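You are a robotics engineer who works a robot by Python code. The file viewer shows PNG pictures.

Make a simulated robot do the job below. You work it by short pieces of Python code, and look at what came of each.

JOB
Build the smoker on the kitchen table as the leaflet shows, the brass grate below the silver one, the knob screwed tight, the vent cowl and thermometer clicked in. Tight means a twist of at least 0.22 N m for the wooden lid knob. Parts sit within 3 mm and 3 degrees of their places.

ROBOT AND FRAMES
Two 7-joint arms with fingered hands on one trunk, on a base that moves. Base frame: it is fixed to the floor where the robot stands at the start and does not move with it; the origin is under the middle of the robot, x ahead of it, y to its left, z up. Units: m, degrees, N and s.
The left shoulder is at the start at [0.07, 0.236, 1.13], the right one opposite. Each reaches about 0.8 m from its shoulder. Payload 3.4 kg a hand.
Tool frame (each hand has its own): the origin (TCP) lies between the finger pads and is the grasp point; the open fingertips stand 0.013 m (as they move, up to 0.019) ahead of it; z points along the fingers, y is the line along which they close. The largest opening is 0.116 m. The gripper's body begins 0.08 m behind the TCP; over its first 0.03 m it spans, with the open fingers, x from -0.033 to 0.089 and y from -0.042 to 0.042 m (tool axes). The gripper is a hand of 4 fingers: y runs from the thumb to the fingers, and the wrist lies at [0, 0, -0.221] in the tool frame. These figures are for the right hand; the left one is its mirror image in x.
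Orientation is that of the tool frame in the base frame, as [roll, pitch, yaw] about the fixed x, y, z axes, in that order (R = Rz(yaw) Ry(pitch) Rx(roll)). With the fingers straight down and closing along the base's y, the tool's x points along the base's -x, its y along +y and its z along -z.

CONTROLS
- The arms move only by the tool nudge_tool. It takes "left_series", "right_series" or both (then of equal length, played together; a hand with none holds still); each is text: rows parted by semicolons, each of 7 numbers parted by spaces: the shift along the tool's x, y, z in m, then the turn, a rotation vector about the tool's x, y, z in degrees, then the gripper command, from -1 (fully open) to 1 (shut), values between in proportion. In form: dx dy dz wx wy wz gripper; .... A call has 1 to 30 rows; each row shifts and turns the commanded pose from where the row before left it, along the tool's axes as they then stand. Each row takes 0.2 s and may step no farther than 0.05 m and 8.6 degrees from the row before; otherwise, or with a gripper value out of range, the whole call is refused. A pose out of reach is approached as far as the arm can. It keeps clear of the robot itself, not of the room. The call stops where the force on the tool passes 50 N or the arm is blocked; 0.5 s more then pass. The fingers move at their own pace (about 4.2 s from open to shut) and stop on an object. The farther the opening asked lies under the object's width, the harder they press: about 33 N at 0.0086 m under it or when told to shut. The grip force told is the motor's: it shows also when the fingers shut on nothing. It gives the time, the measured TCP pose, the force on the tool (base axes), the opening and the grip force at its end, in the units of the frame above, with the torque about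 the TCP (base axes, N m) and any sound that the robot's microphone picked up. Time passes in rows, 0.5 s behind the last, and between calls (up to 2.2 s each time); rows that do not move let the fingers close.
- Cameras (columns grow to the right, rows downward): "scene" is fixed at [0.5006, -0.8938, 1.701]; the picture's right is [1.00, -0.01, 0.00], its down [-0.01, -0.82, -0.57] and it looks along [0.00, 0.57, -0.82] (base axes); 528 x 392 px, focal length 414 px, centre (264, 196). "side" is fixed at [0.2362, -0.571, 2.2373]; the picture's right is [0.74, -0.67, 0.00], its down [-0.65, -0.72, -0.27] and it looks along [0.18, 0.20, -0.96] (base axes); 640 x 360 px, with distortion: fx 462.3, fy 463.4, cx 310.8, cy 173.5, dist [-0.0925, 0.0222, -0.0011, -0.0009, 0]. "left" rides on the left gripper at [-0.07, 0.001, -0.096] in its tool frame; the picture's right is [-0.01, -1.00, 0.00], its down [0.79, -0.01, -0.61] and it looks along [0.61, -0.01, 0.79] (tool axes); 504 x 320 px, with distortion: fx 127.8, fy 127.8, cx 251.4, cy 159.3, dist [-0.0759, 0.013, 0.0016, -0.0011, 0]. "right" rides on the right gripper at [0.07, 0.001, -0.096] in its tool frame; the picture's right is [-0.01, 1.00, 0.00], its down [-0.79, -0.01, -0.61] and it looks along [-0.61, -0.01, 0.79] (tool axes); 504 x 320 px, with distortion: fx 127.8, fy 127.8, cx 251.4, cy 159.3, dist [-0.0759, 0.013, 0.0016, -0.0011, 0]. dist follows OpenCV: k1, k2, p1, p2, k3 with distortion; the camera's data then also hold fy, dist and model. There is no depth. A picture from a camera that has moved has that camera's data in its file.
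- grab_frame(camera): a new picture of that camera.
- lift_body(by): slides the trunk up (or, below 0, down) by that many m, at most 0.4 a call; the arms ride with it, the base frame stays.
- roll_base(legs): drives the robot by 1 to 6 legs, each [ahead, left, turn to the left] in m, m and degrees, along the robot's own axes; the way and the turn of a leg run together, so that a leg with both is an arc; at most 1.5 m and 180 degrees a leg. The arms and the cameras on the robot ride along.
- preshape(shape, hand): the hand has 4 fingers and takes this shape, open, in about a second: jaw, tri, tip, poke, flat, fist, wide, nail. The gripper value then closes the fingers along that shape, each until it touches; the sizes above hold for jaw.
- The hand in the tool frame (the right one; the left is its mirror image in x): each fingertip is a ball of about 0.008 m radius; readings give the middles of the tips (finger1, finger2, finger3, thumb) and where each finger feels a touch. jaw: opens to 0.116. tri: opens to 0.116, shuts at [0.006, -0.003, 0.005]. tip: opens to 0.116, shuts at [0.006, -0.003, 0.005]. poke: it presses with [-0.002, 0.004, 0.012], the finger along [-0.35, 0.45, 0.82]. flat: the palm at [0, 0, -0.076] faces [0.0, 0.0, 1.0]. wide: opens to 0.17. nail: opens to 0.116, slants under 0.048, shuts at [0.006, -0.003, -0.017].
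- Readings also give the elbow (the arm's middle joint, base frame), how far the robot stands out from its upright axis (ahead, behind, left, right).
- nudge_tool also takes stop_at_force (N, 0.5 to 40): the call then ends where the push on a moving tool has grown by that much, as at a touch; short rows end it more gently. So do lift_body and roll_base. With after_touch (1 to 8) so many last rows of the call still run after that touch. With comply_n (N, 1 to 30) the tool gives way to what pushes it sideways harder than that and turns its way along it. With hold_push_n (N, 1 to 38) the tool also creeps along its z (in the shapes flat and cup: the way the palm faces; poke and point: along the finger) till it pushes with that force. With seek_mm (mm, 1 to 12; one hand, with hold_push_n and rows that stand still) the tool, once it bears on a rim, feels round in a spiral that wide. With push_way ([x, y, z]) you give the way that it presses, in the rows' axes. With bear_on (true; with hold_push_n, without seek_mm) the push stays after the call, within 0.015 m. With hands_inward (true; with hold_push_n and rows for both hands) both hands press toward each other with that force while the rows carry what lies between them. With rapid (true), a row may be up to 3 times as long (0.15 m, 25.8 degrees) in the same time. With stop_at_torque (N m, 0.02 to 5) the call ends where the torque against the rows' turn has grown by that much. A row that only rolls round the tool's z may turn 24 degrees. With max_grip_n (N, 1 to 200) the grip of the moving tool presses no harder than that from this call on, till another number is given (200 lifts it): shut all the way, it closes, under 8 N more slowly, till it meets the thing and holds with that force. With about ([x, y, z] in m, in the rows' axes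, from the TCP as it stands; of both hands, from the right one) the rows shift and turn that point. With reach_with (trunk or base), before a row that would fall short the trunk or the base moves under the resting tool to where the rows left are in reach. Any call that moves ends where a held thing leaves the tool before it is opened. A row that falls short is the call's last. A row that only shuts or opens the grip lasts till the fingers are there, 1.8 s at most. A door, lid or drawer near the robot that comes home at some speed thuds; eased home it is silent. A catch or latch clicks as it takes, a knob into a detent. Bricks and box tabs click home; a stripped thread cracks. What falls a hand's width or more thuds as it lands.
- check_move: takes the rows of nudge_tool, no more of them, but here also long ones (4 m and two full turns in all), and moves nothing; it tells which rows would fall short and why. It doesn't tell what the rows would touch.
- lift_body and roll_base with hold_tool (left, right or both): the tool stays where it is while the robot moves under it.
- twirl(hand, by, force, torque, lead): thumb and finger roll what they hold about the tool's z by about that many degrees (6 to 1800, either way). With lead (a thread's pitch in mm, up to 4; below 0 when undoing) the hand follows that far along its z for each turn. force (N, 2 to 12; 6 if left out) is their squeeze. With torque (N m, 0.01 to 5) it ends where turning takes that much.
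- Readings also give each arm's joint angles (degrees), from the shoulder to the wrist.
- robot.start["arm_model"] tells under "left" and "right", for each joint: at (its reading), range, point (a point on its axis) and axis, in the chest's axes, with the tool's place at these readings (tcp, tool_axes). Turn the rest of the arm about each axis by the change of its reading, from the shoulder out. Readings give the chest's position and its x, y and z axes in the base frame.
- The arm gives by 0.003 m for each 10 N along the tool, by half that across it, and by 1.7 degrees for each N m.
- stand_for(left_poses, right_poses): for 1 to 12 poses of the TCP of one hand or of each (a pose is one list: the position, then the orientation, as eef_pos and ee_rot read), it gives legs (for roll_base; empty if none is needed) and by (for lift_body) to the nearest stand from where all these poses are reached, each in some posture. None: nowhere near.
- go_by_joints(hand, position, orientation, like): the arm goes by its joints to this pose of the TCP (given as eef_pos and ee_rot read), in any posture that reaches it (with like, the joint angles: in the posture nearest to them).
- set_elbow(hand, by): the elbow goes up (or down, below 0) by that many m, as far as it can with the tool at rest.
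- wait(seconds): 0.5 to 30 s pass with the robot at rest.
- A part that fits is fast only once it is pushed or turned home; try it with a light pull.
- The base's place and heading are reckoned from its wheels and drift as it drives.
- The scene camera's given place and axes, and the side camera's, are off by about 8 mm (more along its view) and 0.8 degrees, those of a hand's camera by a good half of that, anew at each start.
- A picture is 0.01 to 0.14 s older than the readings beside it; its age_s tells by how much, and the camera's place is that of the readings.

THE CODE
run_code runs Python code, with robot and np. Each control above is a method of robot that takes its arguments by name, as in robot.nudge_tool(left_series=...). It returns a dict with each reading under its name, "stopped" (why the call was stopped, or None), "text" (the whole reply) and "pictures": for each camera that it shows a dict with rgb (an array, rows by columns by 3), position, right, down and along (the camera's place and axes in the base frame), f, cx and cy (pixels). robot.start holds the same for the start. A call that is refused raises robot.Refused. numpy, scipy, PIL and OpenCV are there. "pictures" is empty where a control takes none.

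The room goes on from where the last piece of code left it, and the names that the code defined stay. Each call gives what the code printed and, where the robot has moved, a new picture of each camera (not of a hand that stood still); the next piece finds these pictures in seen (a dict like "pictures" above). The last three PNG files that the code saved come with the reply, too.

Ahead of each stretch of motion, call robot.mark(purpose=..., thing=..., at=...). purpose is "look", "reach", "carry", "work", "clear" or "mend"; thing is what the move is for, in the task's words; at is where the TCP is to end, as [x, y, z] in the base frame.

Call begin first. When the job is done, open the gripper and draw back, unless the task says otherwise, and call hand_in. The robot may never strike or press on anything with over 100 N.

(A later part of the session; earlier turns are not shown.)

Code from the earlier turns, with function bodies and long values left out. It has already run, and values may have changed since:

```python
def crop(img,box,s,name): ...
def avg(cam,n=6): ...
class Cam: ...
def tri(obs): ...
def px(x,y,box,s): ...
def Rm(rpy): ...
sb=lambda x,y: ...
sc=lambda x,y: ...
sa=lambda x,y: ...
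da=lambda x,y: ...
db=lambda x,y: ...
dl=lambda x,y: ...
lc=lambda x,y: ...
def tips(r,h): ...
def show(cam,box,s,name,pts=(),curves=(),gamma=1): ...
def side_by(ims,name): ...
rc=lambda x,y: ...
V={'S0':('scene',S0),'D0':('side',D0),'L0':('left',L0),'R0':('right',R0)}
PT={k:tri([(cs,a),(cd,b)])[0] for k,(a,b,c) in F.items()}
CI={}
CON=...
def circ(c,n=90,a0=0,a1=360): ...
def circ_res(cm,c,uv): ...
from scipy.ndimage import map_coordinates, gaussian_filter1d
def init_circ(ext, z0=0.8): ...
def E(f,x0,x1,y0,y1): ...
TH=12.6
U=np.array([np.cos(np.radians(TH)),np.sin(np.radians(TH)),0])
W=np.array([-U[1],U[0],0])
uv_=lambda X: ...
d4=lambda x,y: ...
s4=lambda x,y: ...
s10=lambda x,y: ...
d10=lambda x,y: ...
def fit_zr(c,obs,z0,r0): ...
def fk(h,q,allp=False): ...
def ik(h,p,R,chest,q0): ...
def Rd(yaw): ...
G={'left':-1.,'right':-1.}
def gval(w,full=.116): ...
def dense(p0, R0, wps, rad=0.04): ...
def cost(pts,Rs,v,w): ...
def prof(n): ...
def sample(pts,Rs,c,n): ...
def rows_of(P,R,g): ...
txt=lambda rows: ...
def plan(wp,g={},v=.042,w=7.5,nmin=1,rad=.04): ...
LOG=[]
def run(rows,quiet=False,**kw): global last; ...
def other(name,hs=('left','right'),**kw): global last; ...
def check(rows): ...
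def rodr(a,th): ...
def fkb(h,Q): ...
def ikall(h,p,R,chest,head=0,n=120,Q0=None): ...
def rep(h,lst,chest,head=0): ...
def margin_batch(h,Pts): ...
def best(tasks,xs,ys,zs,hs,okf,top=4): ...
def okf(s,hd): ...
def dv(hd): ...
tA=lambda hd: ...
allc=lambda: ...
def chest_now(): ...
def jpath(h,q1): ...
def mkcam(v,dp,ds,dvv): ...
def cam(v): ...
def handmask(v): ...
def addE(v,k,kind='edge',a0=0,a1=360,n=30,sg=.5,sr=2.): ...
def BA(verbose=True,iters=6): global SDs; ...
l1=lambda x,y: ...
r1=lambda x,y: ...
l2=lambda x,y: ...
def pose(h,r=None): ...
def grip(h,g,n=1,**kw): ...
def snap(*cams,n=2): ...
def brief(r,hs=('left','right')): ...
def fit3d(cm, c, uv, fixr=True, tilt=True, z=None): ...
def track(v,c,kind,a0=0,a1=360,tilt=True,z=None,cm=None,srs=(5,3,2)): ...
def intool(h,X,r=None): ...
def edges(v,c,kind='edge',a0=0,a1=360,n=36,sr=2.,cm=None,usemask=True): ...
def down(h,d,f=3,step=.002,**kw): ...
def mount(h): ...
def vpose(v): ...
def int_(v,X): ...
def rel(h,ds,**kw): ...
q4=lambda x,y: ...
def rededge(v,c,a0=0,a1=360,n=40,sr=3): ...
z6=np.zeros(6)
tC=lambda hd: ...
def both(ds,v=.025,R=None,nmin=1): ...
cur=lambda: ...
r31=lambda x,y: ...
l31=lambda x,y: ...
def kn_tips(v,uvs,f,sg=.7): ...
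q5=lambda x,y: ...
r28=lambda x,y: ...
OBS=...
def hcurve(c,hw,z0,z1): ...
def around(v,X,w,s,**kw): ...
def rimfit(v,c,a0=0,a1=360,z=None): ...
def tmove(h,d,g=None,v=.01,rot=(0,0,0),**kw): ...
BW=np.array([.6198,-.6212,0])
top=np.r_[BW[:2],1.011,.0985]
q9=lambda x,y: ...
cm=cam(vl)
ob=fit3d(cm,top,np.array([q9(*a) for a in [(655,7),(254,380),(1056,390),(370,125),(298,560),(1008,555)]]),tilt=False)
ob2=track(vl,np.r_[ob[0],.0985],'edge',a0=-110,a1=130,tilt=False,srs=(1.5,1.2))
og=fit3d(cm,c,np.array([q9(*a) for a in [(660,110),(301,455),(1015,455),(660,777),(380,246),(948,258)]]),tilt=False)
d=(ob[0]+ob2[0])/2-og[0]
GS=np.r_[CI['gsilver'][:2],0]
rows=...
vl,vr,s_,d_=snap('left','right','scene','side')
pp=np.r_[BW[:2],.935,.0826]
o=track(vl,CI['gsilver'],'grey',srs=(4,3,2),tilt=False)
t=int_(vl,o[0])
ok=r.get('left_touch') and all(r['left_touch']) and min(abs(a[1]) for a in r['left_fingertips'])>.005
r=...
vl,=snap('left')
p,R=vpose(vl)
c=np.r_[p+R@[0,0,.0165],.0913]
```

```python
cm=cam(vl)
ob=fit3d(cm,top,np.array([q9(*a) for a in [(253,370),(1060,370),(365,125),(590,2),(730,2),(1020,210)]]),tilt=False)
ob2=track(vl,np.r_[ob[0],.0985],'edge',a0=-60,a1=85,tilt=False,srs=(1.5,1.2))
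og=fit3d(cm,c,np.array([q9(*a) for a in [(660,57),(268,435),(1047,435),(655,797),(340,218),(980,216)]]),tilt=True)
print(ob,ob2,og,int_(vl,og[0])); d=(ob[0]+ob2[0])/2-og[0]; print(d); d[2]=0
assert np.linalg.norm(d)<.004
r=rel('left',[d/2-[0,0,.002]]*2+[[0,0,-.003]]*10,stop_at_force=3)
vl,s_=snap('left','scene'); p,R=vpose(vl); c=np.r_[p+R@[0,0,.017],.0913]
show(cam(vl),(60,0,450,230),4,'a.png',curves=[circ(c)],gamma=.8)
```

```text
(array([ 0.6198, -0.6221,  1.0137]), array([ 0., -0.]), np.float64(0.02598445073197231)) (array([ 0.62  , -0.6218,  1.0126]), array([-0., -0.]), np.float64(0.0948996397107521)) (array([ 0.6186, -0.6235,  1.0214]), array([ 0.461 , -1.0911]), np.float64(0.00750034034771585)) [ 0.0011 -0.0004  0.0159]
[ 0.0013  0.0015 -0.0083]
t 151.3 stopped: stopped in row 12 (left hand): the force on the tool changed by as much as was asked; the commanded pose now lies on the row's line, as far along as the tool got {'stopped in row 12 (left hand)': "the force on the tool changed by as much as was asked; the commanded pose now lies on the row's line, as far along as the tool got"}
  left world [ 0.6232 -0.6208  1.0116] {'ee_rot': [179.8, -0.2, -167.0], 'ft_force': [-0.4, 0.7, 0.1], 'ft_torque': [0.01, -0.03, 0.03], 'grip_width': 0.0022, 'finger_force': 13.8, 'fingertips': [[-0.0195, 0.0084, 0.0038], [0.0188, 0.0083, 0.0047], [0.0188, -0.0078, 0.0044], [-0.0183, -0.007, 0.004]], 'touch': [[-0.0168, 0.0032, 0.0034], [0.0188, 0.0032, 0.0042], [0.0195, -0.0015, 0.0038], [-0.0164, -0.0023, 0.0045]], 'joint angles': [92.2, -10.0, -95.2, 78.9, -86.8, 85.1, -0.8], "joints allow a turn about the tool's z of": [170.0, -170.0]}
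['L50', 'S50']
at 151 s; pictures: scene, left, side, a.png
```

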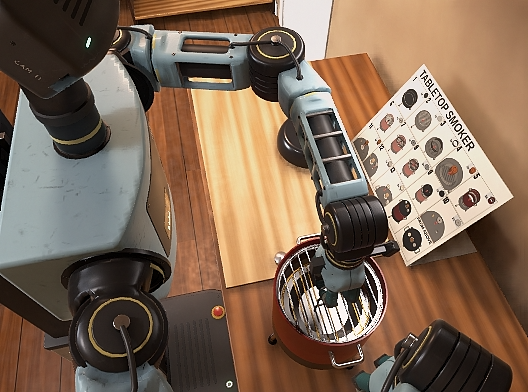

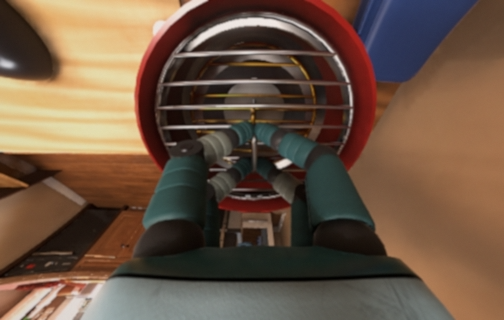

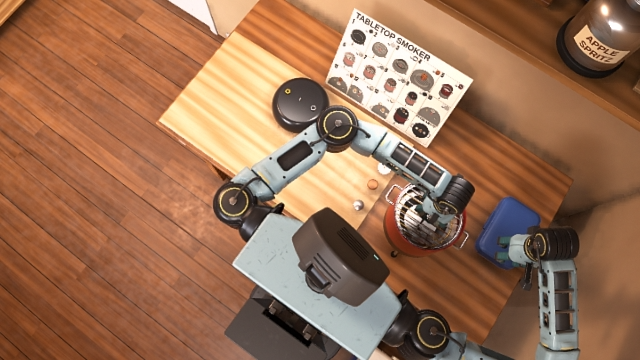

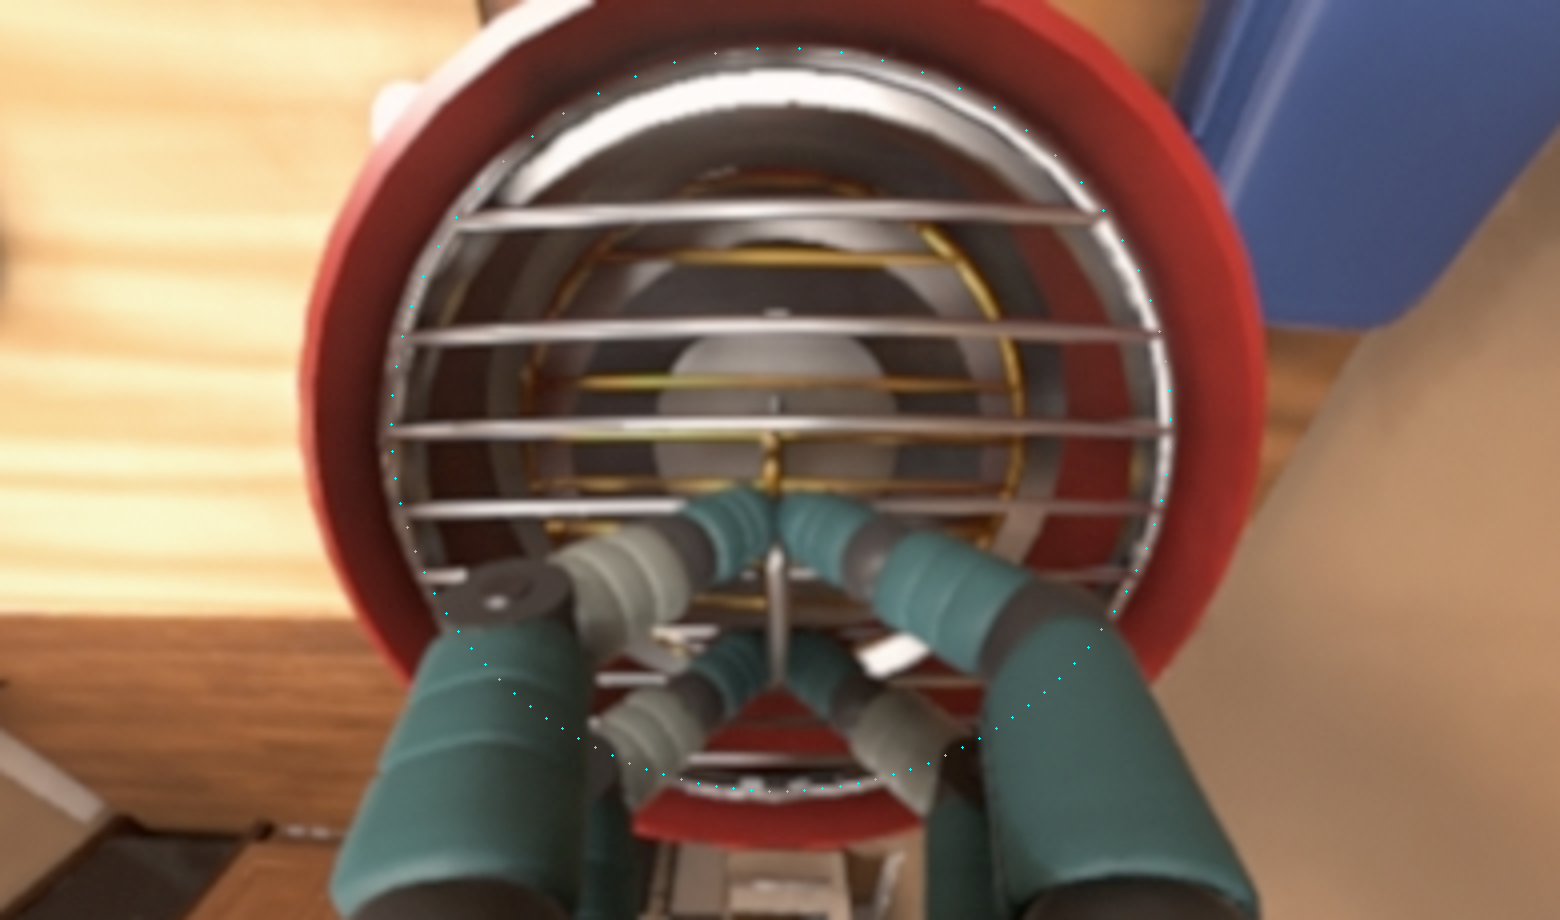

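```python
robot.mark(purpose='clear',thing='silver grate',at=list(BW+[0,0,1.06]))
r=grip('left',gval(.016),1,quiet=True); print(r['left_grip_width'],r.get('left_touch'))
LC=(PT['brass_sock']+PT['vent_sock'])/2; print(LC,PT['brass_sock'],PT['vent_sock'])
TILES={}
def tiles(vs,X,w,s,name,**kw):
    ims=[]
    for i,v in enumerate(vs):
        u=cam(v).proj(X).round().astype(int); TILES[name,v]=(lambda x,y,u=u,i=i:px(x-i*2*w*s,y,(u[0]-w,u[1]-w),s)); ims.append(around(v,X,w,s,**kw))
    side_by(ims,name+'.png')
tiles(['R17','R28','R29'],LC,42,7,'t1',gamma=.8); tiles(['L28','L48','R19'],LC,42,7,'t2',gamma=.8); tiles(['S0','D0','L1'],LC,28,10,'t3',gamma=.8)
```

```text
0.0167 None
[ 0.6379 -0.0704  0.8242] [ 0.6267 -0.02    0.8242] [ 0.6491 -0.1208  0.8243]
at 152 s; pictures: scene, left, side, t1.png, t2.png, t3.png
```

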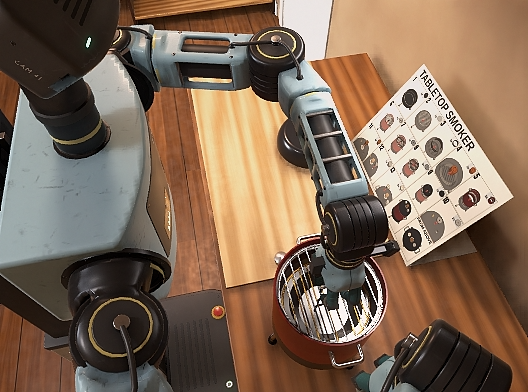

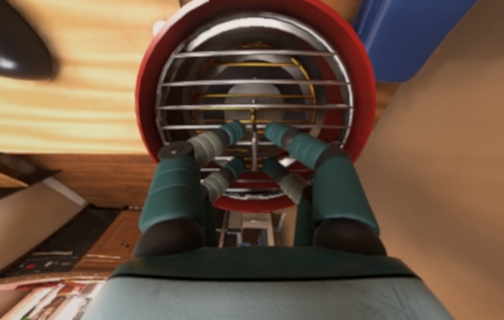

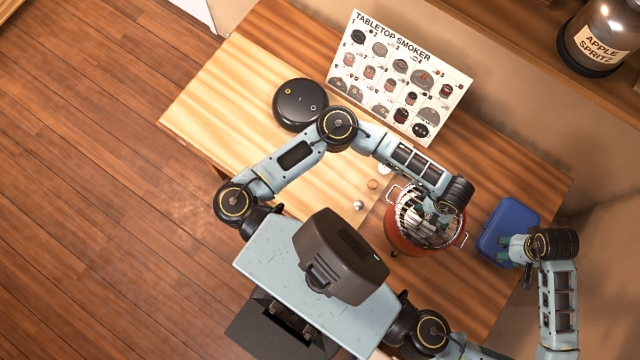

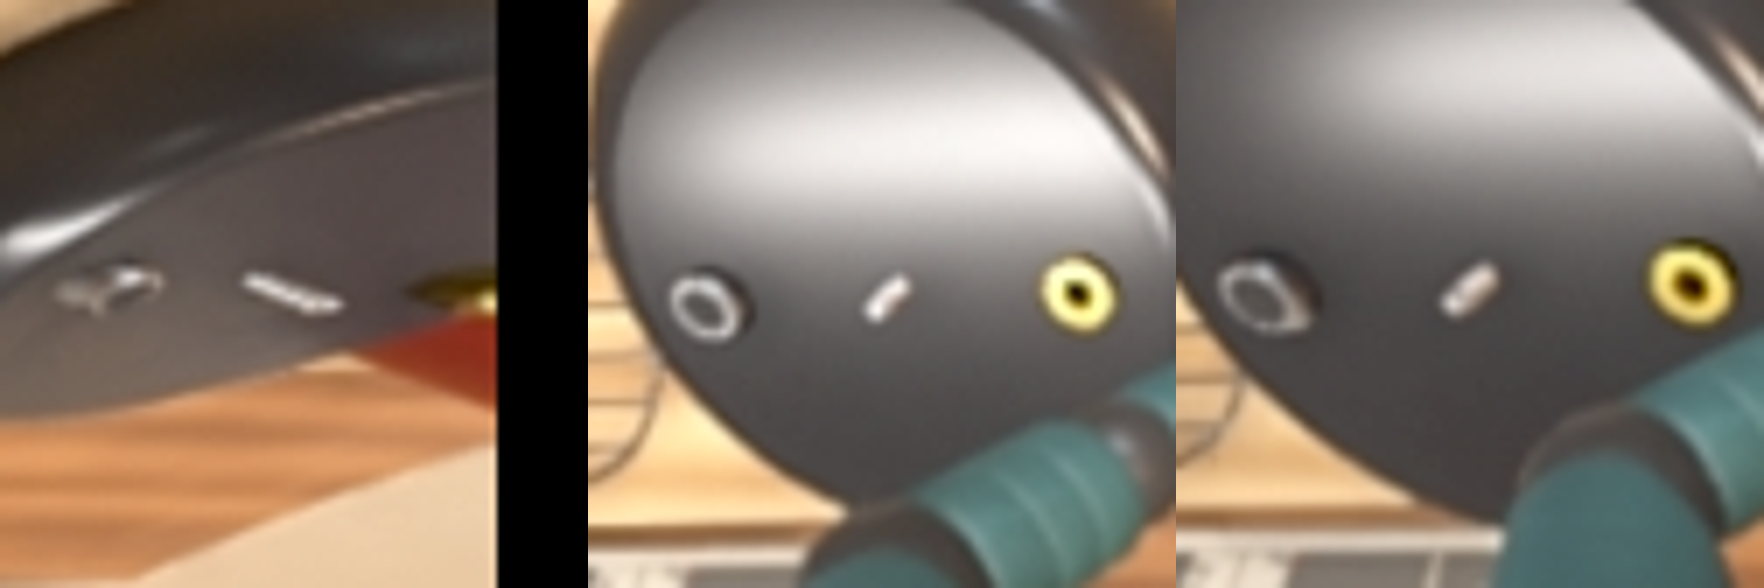

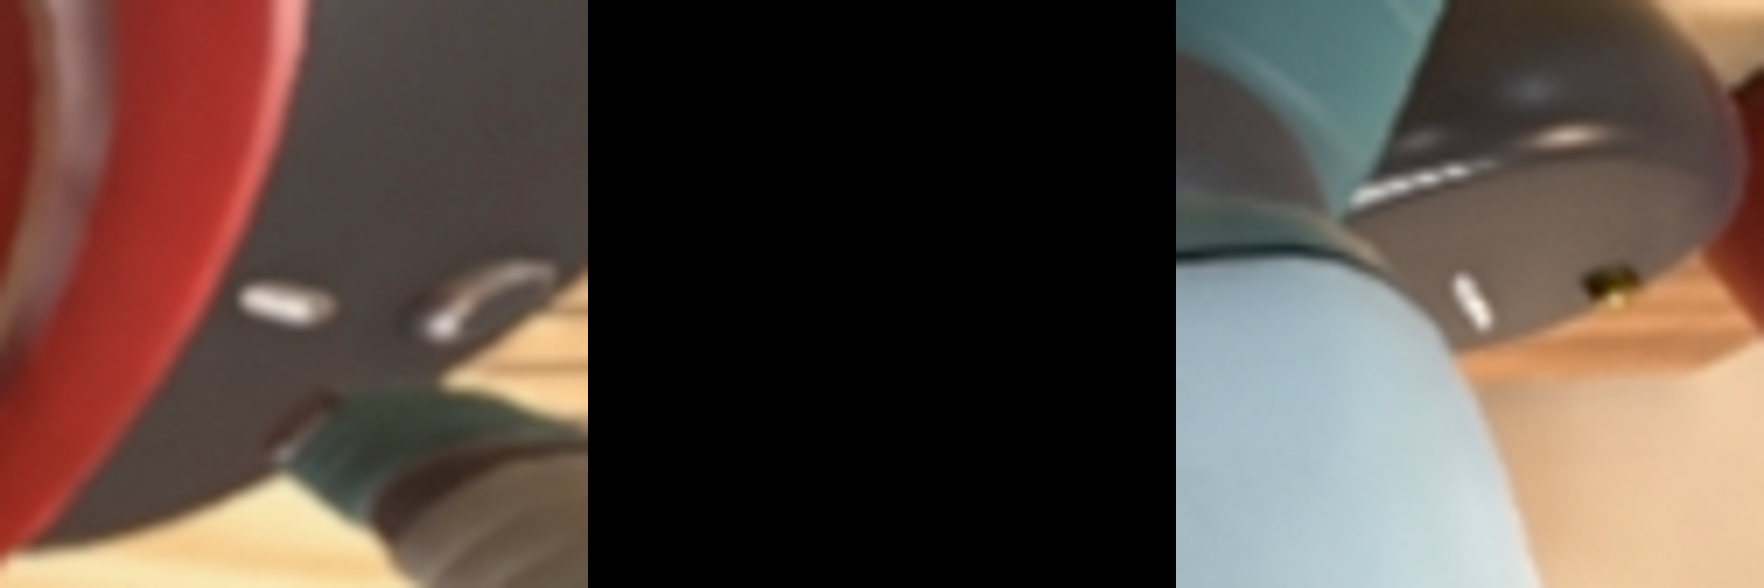

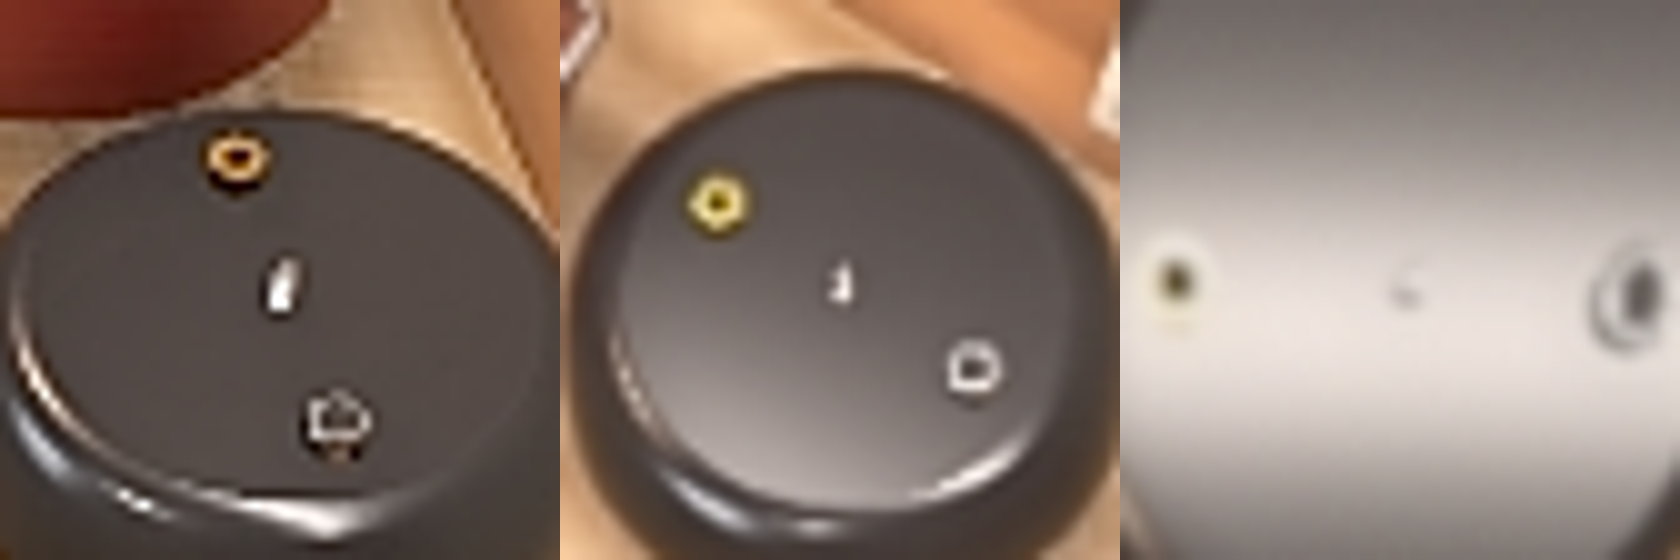

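```python
T_=lambda n,v,x,y:TILES[n,v](x,y)
PT['stud0']=LC-[0,0,.005];PT['stud1']=LC+[0,0,.01]
for n,v,a,b in [('t1','R17',(255,281),(328,305)),('t1','R28',(901,283),(875,312)),('t1','R29',(1486,273),(1455,304)),('t2','L28',(257,298),(317,307)),('t2','R19',(1463,280),(1484,324)),('t3','S0',(279,303),(286,268))]:
    OBS+=[(v,'stud0',T_(n,v,*a),.5),(v,'stud1',T_(n,v,*b),.5)]
OBS+=[('R28','vent_sock',T_('t1','R28',704,307),.4),('R28','brass_sock',T_('t1','R28',1078,294),.4),('R29','vent_sock',T_('t1','R29',1254,298),.4),('R29','brass_sock',T_('t1','R29',1690,285),.4),('L47','vent_sock',px(305,736,(0,20),5),.7)]
addE('L47','gsilver','grey'); addE('R29','gsilver','grey'); addE('R28','gsilver','grey'); addE('R19','gbrass','gold'); addE('R19','ring_top','out+')
OBS+=[('L47','disc',px(1036-850,672,(330,20),5),.7)]
CON.append(lambda P,C:[*((P['stud0']-P['stud1'])[:2]/.0001),*((P['stud0']-(P['vent_sock']+P['brass_sock'])/2)[:2]/.0003),(P['vent_sock'][2]-P['brass_sock'][2])/.001])
BA(iters=4)
for k in ['stud0','stud1','vent_sock','brass_sock','disc','therm']: print(k,PT[k],SDs['p',k])
c=cam('R29'); dep=(PT['stud0']-c.pos)@c.M[2]; print('mm per px',dep/127.8*1000,'stud dia',27/7*dep/127.8)
for k,a,b in [('vent_sock',(670,307),(738,307)),('vent_sock',(683,307),(726,307)),('brass_sock',(1043,294),(1114,294)),('brass_sock',(1066,294),(1091,294))]:
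    print(k,np.linalg.norm(cam('R28').onz(T_('t1','R28',*a),PT[k][2])-cam('R28').onz(T_('t1','R28',*b),PT[k][2])))
```

```text
('dp', 'scene') [ 0.0069 -0.0004 -0.0021  0.008   0.0082  0.0046] [0.0014 0.0012 0.0011 0.0012 0.0014 0.0013]
('dp', 'side') [-0.0013 -0.0004  0.0044  0.0025  0.0005 -0.0068] [0.0024 0.0027 0.0011 0.0019 0.0018 0.0013]
('dp', 'left') [-0.002   0.0036  0.0063  0.0075  0.0034  0.0032] [0.0002 0.0003 0.0004 0.0012 0.0008 0.0009]
('dp', 'right') [ 0.0021  0.0046 -0.0073  0.0016  0.0052  0.0006] [0.0002 0.0003 0.0004 0.0011 0.0008 0.0008]
('ds', 0) [-0. -0. -0.] [0. 0. 0.]
('ds', 1) [-0.0012  0.0011  0.0007] [0.0005 0.0007 0.0012]
('ds', 2) [0.0007 0.0004 0.0002] [0.0008 0.0007 0.0013]
dv {'L0': [-0.4, -0.1, -0.6, 0.5, 0.5, -1.0], 'L1': [-0.7, -0.5, -0.0, -0.9, 1.1, 0.7], 'L2': [0.0, -0.2, 0.7, -0.8, -0.1, 0.8], 'L28': [-0.1, 0.2, -0.2, -0.0, 0.2, 0.3], 'L29': [0.0, 0.0, 0.0, 0.0, 0.0, 0.0], 'L31': [0.6, 0.2, -0.1, 0.2, -0.9, -0.7], 'L33': [0.5, 0.5, 0.3, 1.3, -0.1, -0.0], 'L34': [0.1, -0.9, 0.6, -0.6, -0.4, -0.0], 'L47': [-0.4, 0.1, -0.2, 0.4, 0.1, 0.1], 'R0': [-0.6, 0.1, 0.6, 0.5, -0.2, 0.8], 'R1': [0.0, 0.1, 0.3, 0.2, -1.6, -0.0], 'R14': [0.0, 0.0, 0.0, 0.0, 0.0, 0.0], 'R17': [-0.4, -0.6, 0.2, -0.4, 0.3, 0.9], 'R19': [-0.4, -0.4, -0.4, -0.2, 0.7, 0.2], 'R2': [-0.6, 0.7, 0.4, 2.0, 0.8, 0.7], 'R21': [0.1, -0.7, 0.1, -0.5, -0.1, -0.2], 'R22': [0.3, 0.5, -0.1, 0.3, -0.1, 0.1], 'R24': [0.0, 0.0, 0.0, 0.0, 0.0, 0.0], 'R26': [0.3, -0.2, -0.0, -0.0, -0.1, -0.1], 'R27': [0.3, 0.5, -0.5, 0.1, -0.2, 0.1], 'R28': [0.2, -0.5, -0.5, -1.2, 0.1, -2.0], 'R29': [0.7, 0.4, 0.2, -0.2, -0.5, 0.5], 'R3': [0.3, 0.8, -0.7, -0.9, 0.3, -1.3], 'R31': [-0.7, 0.1, 0.1, 0.4, 1.1, 0.3]}
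 bad ('R31', ('c', 'bowl_rim'), 3) 0.72
 bad ('R14', None, 45) 1.79
 bad ('R14', None, 46) 1.78
 bad ('L28', ('c', 'barrel_top'), 50) 0.79
 bad ('R3', ('c', 'gbrass'), 98) 0.71
 bad ('S0', ('p', 'hp1'), 199) 0.76
 bad ('R24', None, 241) 0.93
stud0 [ 0.6375 -0.0708  0.8163] [0.0006 0.0007 0.0006]
stud1 [ 0.6376 -0.0708  0.8298] [0.0006 0.0007 0.0006]
vent_sock [ 0.6488 -0.1214  0.8245] [0.0006 0.0007 0.0006]
brass_sock [ 0.6265 -0.0203  0.8245] [0.0007 0.0007 0.0008]
disc [ 0.6947 -0.4199  0.7717] [0.0007 0.0008 0.0009]
therm [ 0.7717 -0.4028  0.8111] [0.0011 0.0011 0.0021]
mm per px 1.560604396231627 stud dia 0.006019474099750561
vent_sock 0.019444749305404824
vent_sock 0.012294239819635207
brass_sock 0.018612292886187955
brass_sock 0.006553098103632147
at 152 s; pictures: none, as the robot has not moved
```

```python
SD_=np.r_[PT['stud0'][:2],0]
robot.mark(purpose='reach',thing='lid',at=list(SD_-U*.019+[0,0,.83]))
p,R=pose('left')
rows=plan({'left':[(np.r_[p[:2],1.06],None,.025),(BW+W*.2+U*.03+[0,0,1.05],None,.06),(SD_-U*.019-W*.02+[0,0,.89],None,.04),(SD_-U*.019+[0,0,.856],Rd(TH))]},v=.04); print(len(rows['left']))
r=run(rows)
vl,vr,s_,d_=snap('left','right','scene','side')
show(cam(vl),(120,0,390,220),5,'a.png',curves=[circ(np.r_[PT['stud0'],.003],12),circ(np.r_[PT['stud1'],.003],12),circ(np.r_[PT['vent_sock'],.0095],20),circ(np.r_[PT['brass_sock'],.0095],20),circ(np.r_[SD_[:2],.77,.0985])],gamma=.8)
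pp=np.r_[BW[:2],.995,.0913]
side_by([show(cam(s_),(255,215,400,380),6,None,curves=[circ(pp,30),circ(top,60)],gamma=.8),show(cam(d_),(375,165,480,265),9,None,curves=[circ(pp,30),circ(top,60)],gamma=.8)],'b.png')
```

```text
19
t 157.3 stopped: None {}
  left world [ 0.6184 -0.0737  0.8561] {'ee_rot': [180.0, 0.0, -167.7], 'ft_force': [0.4, 0.5, -0.3], 'ft_torque': [0.0, -0.02, 0.02], 'grip_width': 0.016, 'finger_force': 0.0, 'fingertips': [[-0.0191, 0.0166, 0.0041], [0.0185, 0.0162, 0.0049], [0.0194, -0.016, 0.0038], [-0.0171, -0.0162, 0.0055]], 'joint angles': [75.9, 62.0, -101.9, 81.6, -93.4, 64.8, -68.8], "joints allow a turn about the tool's z of": [100.0, -240.0]}
['L51', 'R51', 'S51', 'D51']
at 157 s; pictures: scene, left, side, a.png, b.png
```

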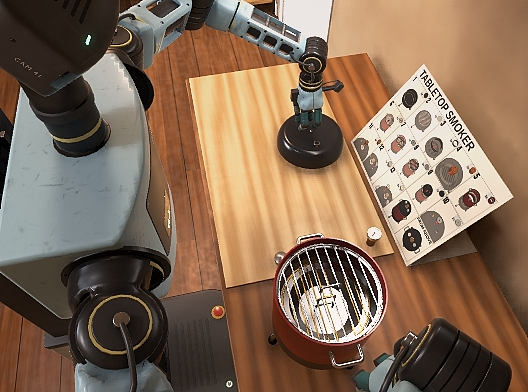

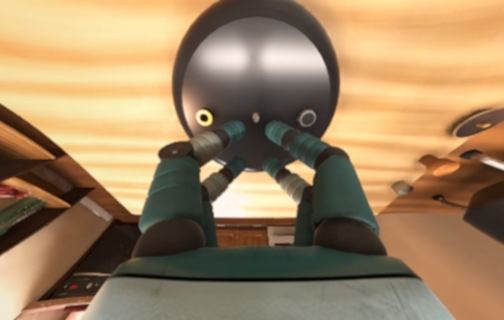

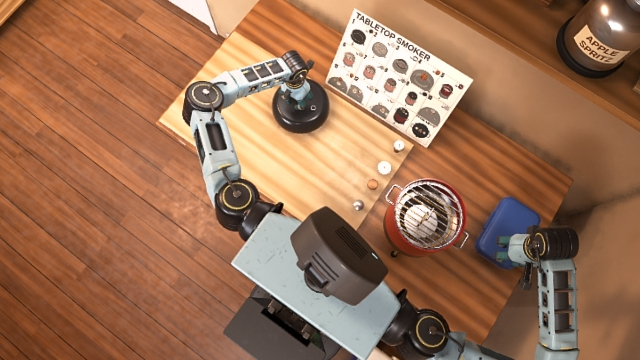

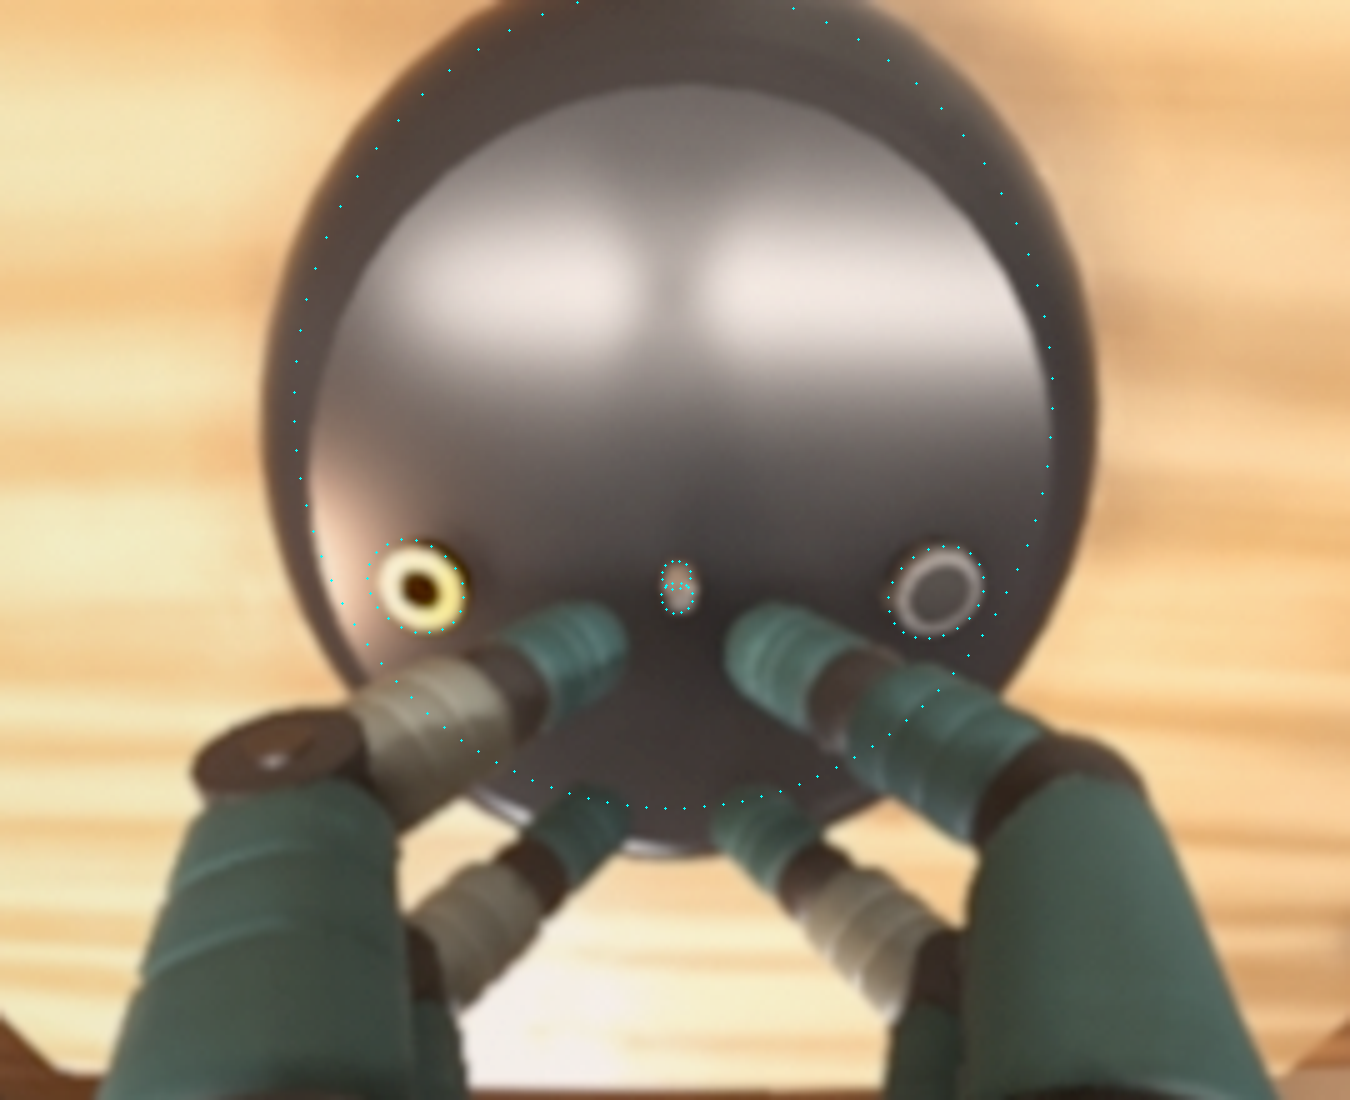

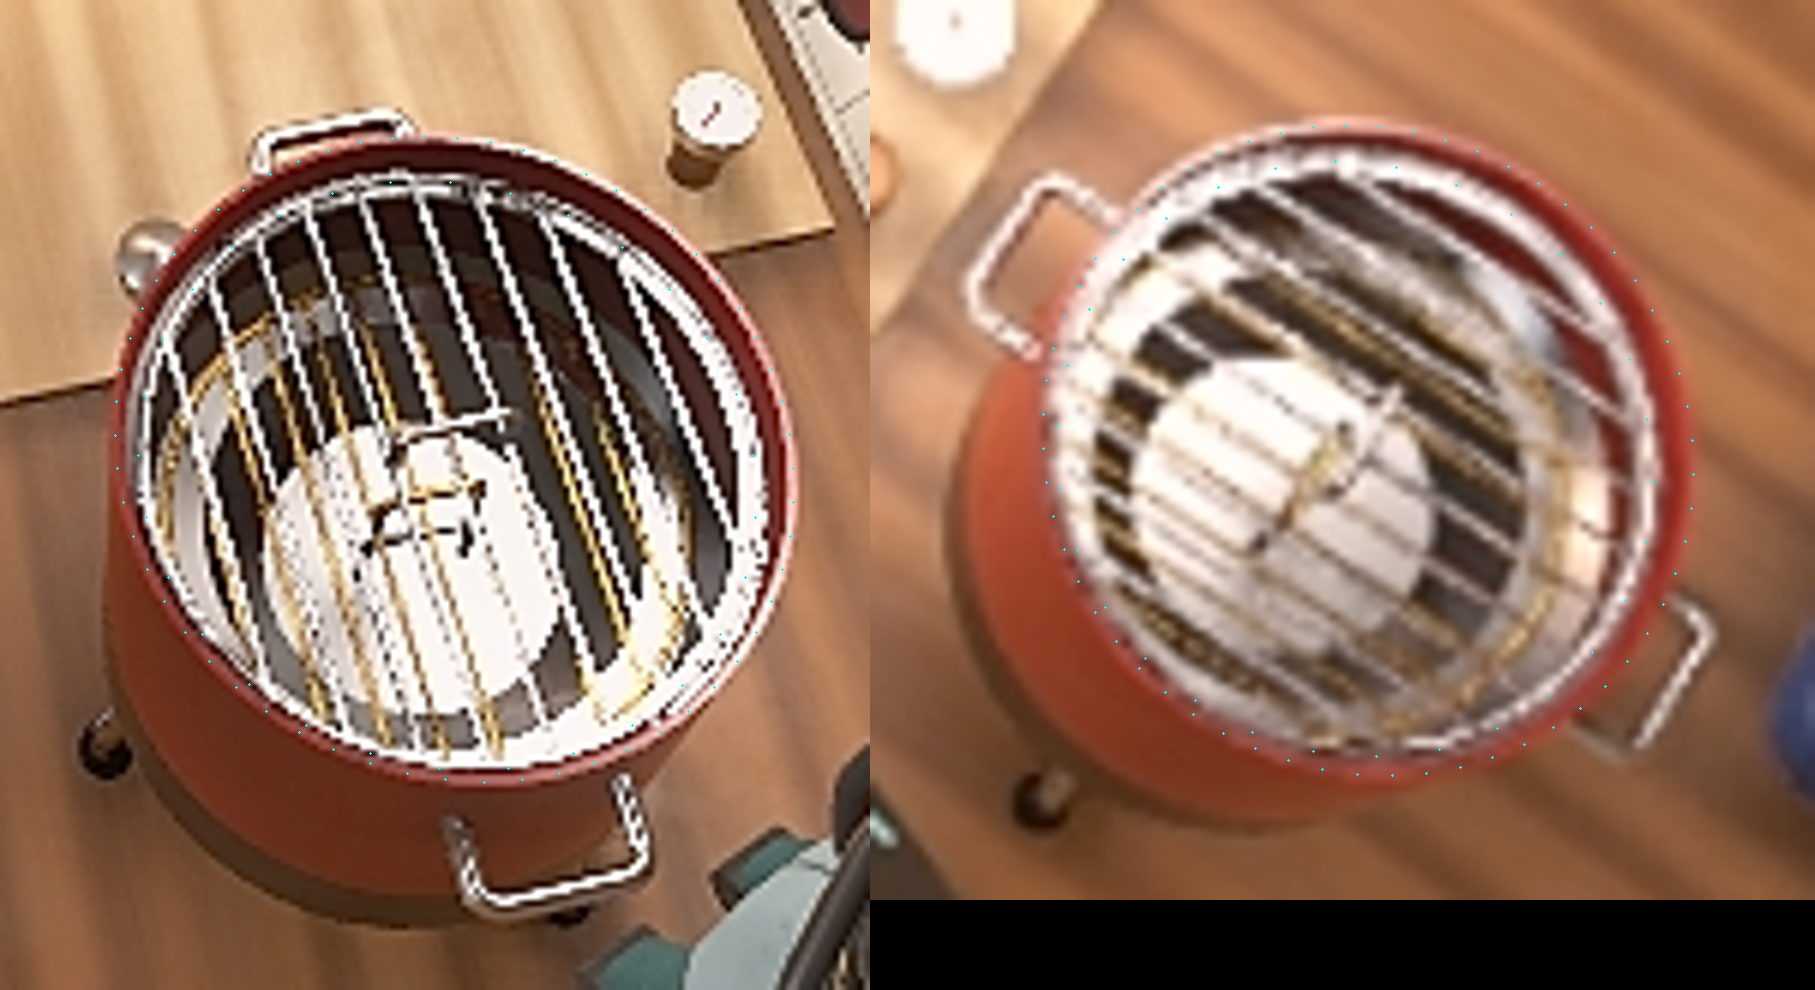

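```python
qa=lambda x,y:px(x,y,(120,0),5)
def lidfit(v,ub,uv2,L=.1033):
    cm=cam(v); z0=cm.pos[2]-.1; a,b=cm.onz(ub,z0),cm.onz(uv2,z0); z=cm.pos[2]-.1*L/np.linalg.norm(a-b); a,b=cm.onz(ub,z),cm.onz(uv2,z)
    return (a+b)/2,np.degrees(np.arctan2(-(a-b)[0],(a-b)[1])),a,b
o=lidfit(vl,qa(421,590),qa(938,594)); t=int_(vl,o[0]); print(o,t, int_(vl,cam(vl).onz(qa(679,587),.823)))
oc=track(vl,np.r_[SD_[:2],.8163,.0757],'out-',a0=-80,a1=100,srs=(4,2),tilt=False); print(oc,int_(vl,oc[0]))
d=np.array([t[0]+.019,t[1],0])
r=run({'left':[np.r_[d/2+[0,0,.004],0,0,0,gval(.013)]]*2+[np.r_[0,0,.005,0,0,0,gval(.013)]]*2+[np.r_[0,0,.0015,0,0,0,gval(.013)]]*9},stop_at_force=3)
vl,=snap('left'); p,R=vpose(vl)
show(cam(vl),(170,80,340,180),9,'a.png',pts=[p+R@[-.0188,0,.0045]],gamma=.7)
```

```text
(array([ 0.6375, -0.0715,  0.824 ]), np.float64(12.673875957535808), array([ 0.6261, -0.0212,  0.824 ]), array([ 0.6488, -0.1219,  0.824 ])) [-0.0196 -0.0011  0.031 ] [-0.0196 -0.0009  0.032 ]
(array([ 0.6366, -0.072 ,  0.8151]), array([-0., -0.]), np.float64(0.08509556474066426)) [-0.0186 -0.0014  0.04  ]
t 160.4 stopped: stopped in row 13 (left hand): the force on the tool changed by as much as was asked; the commanded pose now lies on the row's line, as far along as the tool got {'stopped in row 13 (left hand)': "the force on the tool changed by as much as was asked; the commanded pose now lies on the row's line, as far along as the tool got"}
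  left world [ 0.6213 -0.075   0.83  ] {'ee_rot': [180.0, 0.0, -167.7], 'ft_force': [0.6, -0.3, 1.6], 'ft_torque': [0.0, 0.03, 0.0], 'grip_width': 0.0131, 'finger_force': 0.0, 'fingertips': [[-0.0191, 0.0139, 0.0055], [0.019, 0.0141, 0.0044], [0.0189, -0.0142, 0.0051], [-0.019, -0.014, 0.0034]], 'touch': [None, [0.0201, 0.0154, 0.0137], [0.0197, -0.0162, 0.0141], None], 'joint angles': [72.8, 59.0, -102.2, 77.6, -93.5, 61.7, -69.4], "joints allow a turn about the tool's z of": [100.0, -240.0]}
['L52']
at 160 s; pictures: scene, left, side, a.png
```

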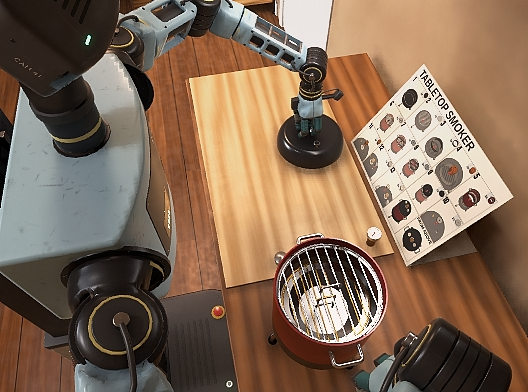

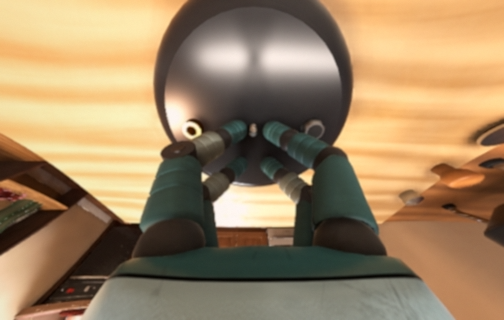

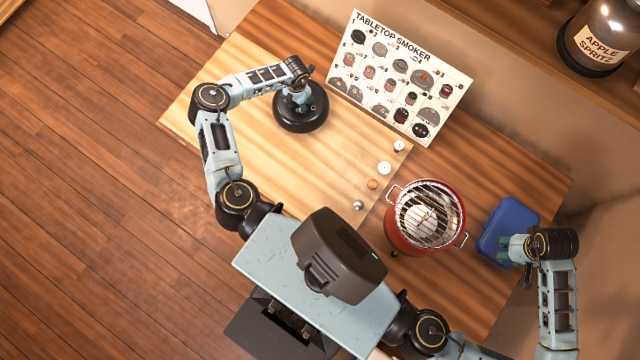

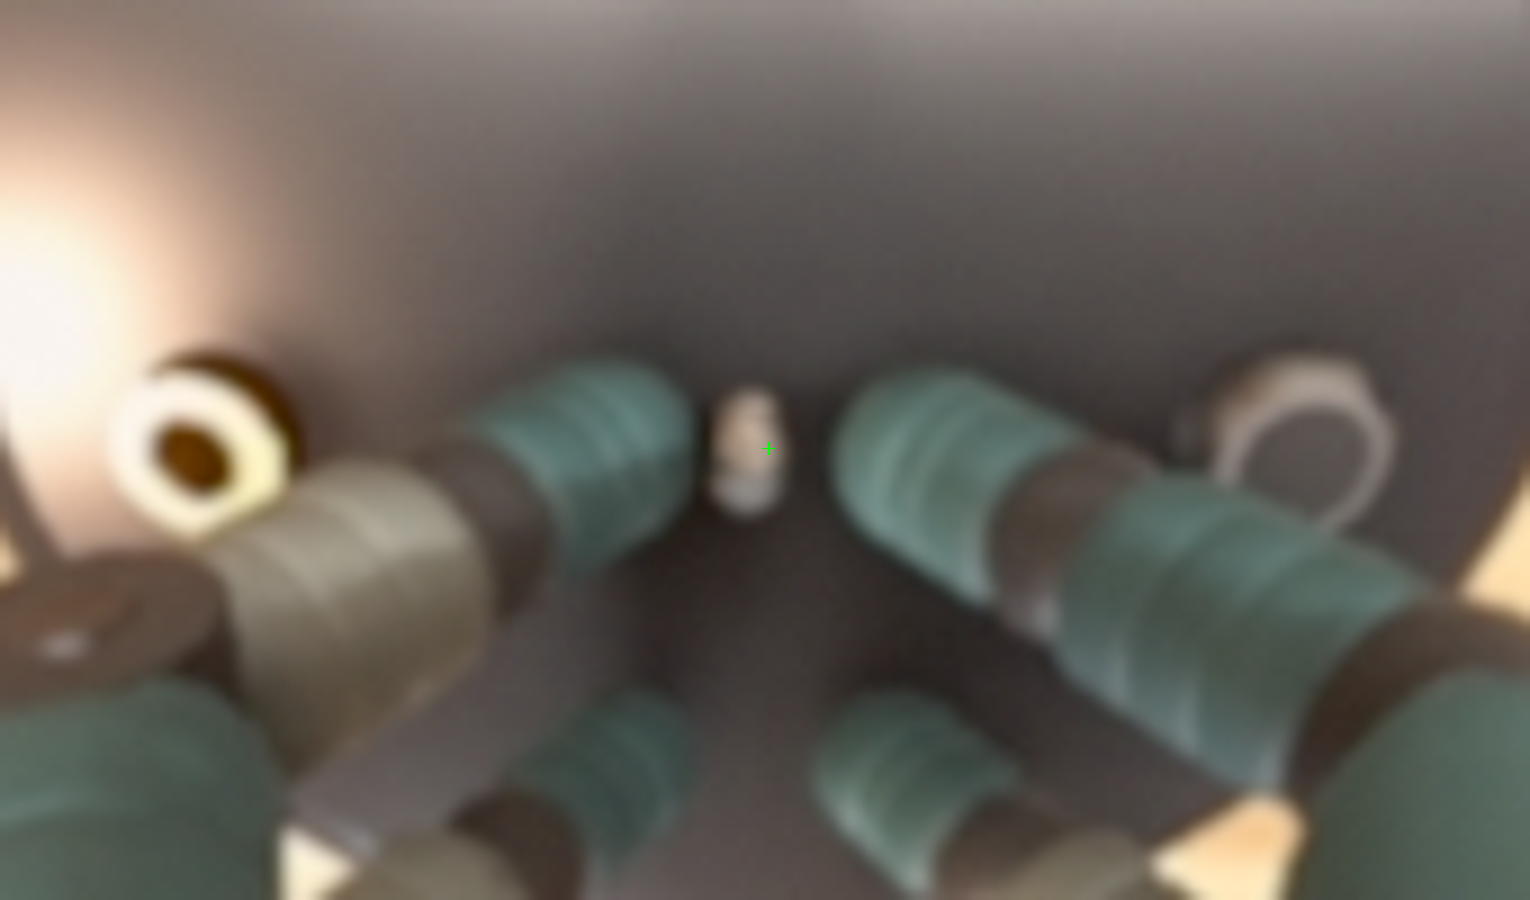

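```python
qb=lambda x,y:px(x,y,(170,80),9); cm=cam(vl); p,R=vpose(vl)
o=lidfit(vl,qb(194,457),qb(1306,463)); print(int_(vl,o[0]),o[1])
oc=track(vl,np.r_[SD_[:2],.8163,.0757],'out-',a0=-80,a1=100,srs=(4,2),tilt=False); print(int_(vl,oc[0]))
print('base',int_(vl,cm.onz(qb(749,418),p[2]-.014)),'top',int_(vl,cm.onz(qb(746,487),p[2]-.000)),'mid',int_(vl,cm.onz(qb(748,452),p[2]-.007)))
print('tips',int_(vl,cm.onz(qb(612,445),p[2]-.0045)),int_(vl,cm.onz(qb(918,455),p[2]-.0045)))
print(np.mean([r['left_fingertips'] for r in LOG if 'left_fingertips' in r and r['left_grip_width']<.03],0))
```

```text
[-0.0183  0.0016  0.0042] 12.77627983193947
[-0.0168  0.0016  0.0136]
base [-0.0177  0.0017  0.014 ] top [-0.0171  0.0021  0.    ] mid [-0.0173  0.0019  0.007 ]
tips [-0.019   0.0143  0.0045] [-0.0184 -0.0137  0.0045]
[[-0.0191  0.0113  0.0044]
 [ 0.0191  0.011   0.0046]
 [ 0.0191 -0.0111  0.0045]
 [-0.0182 -0.0111  0.004 ]]
at 160 s; pictures: none, as the robot has not moved
```

```python
def blob(v,uv,rad,dark=True):
    im=V[v][1]['rgb'].astype(float).sum(2); uv=np.array(uv,float)
    for it in range(5):
        g=np.arange(-rad,rad+.01,.25); X,Y=np.meshgrid(g,g); m=X**2+Y**2<=rad**2; I=map_coordinates(im,[uv[1]+Y[m],uv[0]+X[m]],order=1); I=-I if dark else I
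        w=np.clip(I-(I.max()+np.percentile(I,15))/2,0,None)>0; uv=uv+[X[m][w].mean(),Y[m][w].mean()]
    return uv
b0=blob(vl,qb(194,457),7); t0_=int_(vl,cam(vl).onz(b0,vpose(vl)[0][2]-.0045))
r=run({'left':[np.r_[.0012,.0015,-.0002,0,0,0,G['left']]]},quiet=True)
vl,=snap('left'); b1=blob(vl,b0+[2,-1],7); t1_=int_(vl,cam(vl).onz(b1,vpose(vl)[0][2]-.0046)); e=np.array([-.0177,.0017])+(t1_-t0_)[:2]; print('stud now',e)
if abs(e[0]+.0189)<.0007 and abs(e[1])<.001:
    r=grip('left',1.,2,max_grip_n=26)
    vl,=snap('left'); print(b1,blob(vl,b1,7))
p,R=vpose(vl); show(cam(vl),(170,80,340,180),9,'a.png',pts=[p+R@[-.0188,0,.0045]],gamma=.7)
```

```text
['L53']
stud now [-0.019  -0.0003]
t 162.9 stopped: None {}
  left world [ 0.6196 -0.0745  0.8299] {'ee_rot': [180.0, 0.0, -167.7], 'ft_force': [0.3, -0.8, -0.3], 'mean force': [0.02, -0.04, 0.22], 'ft_torque': [0.0, -0.02, 0.0], 'grip_width': 0.0008, 'finger_force': 26.1, 'fingertips': [[-0.0194, 0.0043, 0.0027], [0.019, 0.005, 0.0038], [0.019, -0.0049, 0.004], [-0.019, -0.003, 0.0015]], 'joint angles': [72.8, 59.5, -102.2, 78.1, -93.6, 61.6, -69.5], "joints allow a turn about the tool's z of": [100.0, -240.0]}
['L54']
[193.1127 129.1019] [199.0371 138.3076]
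at 163 s; pictures: scene, left, side, a.png
```

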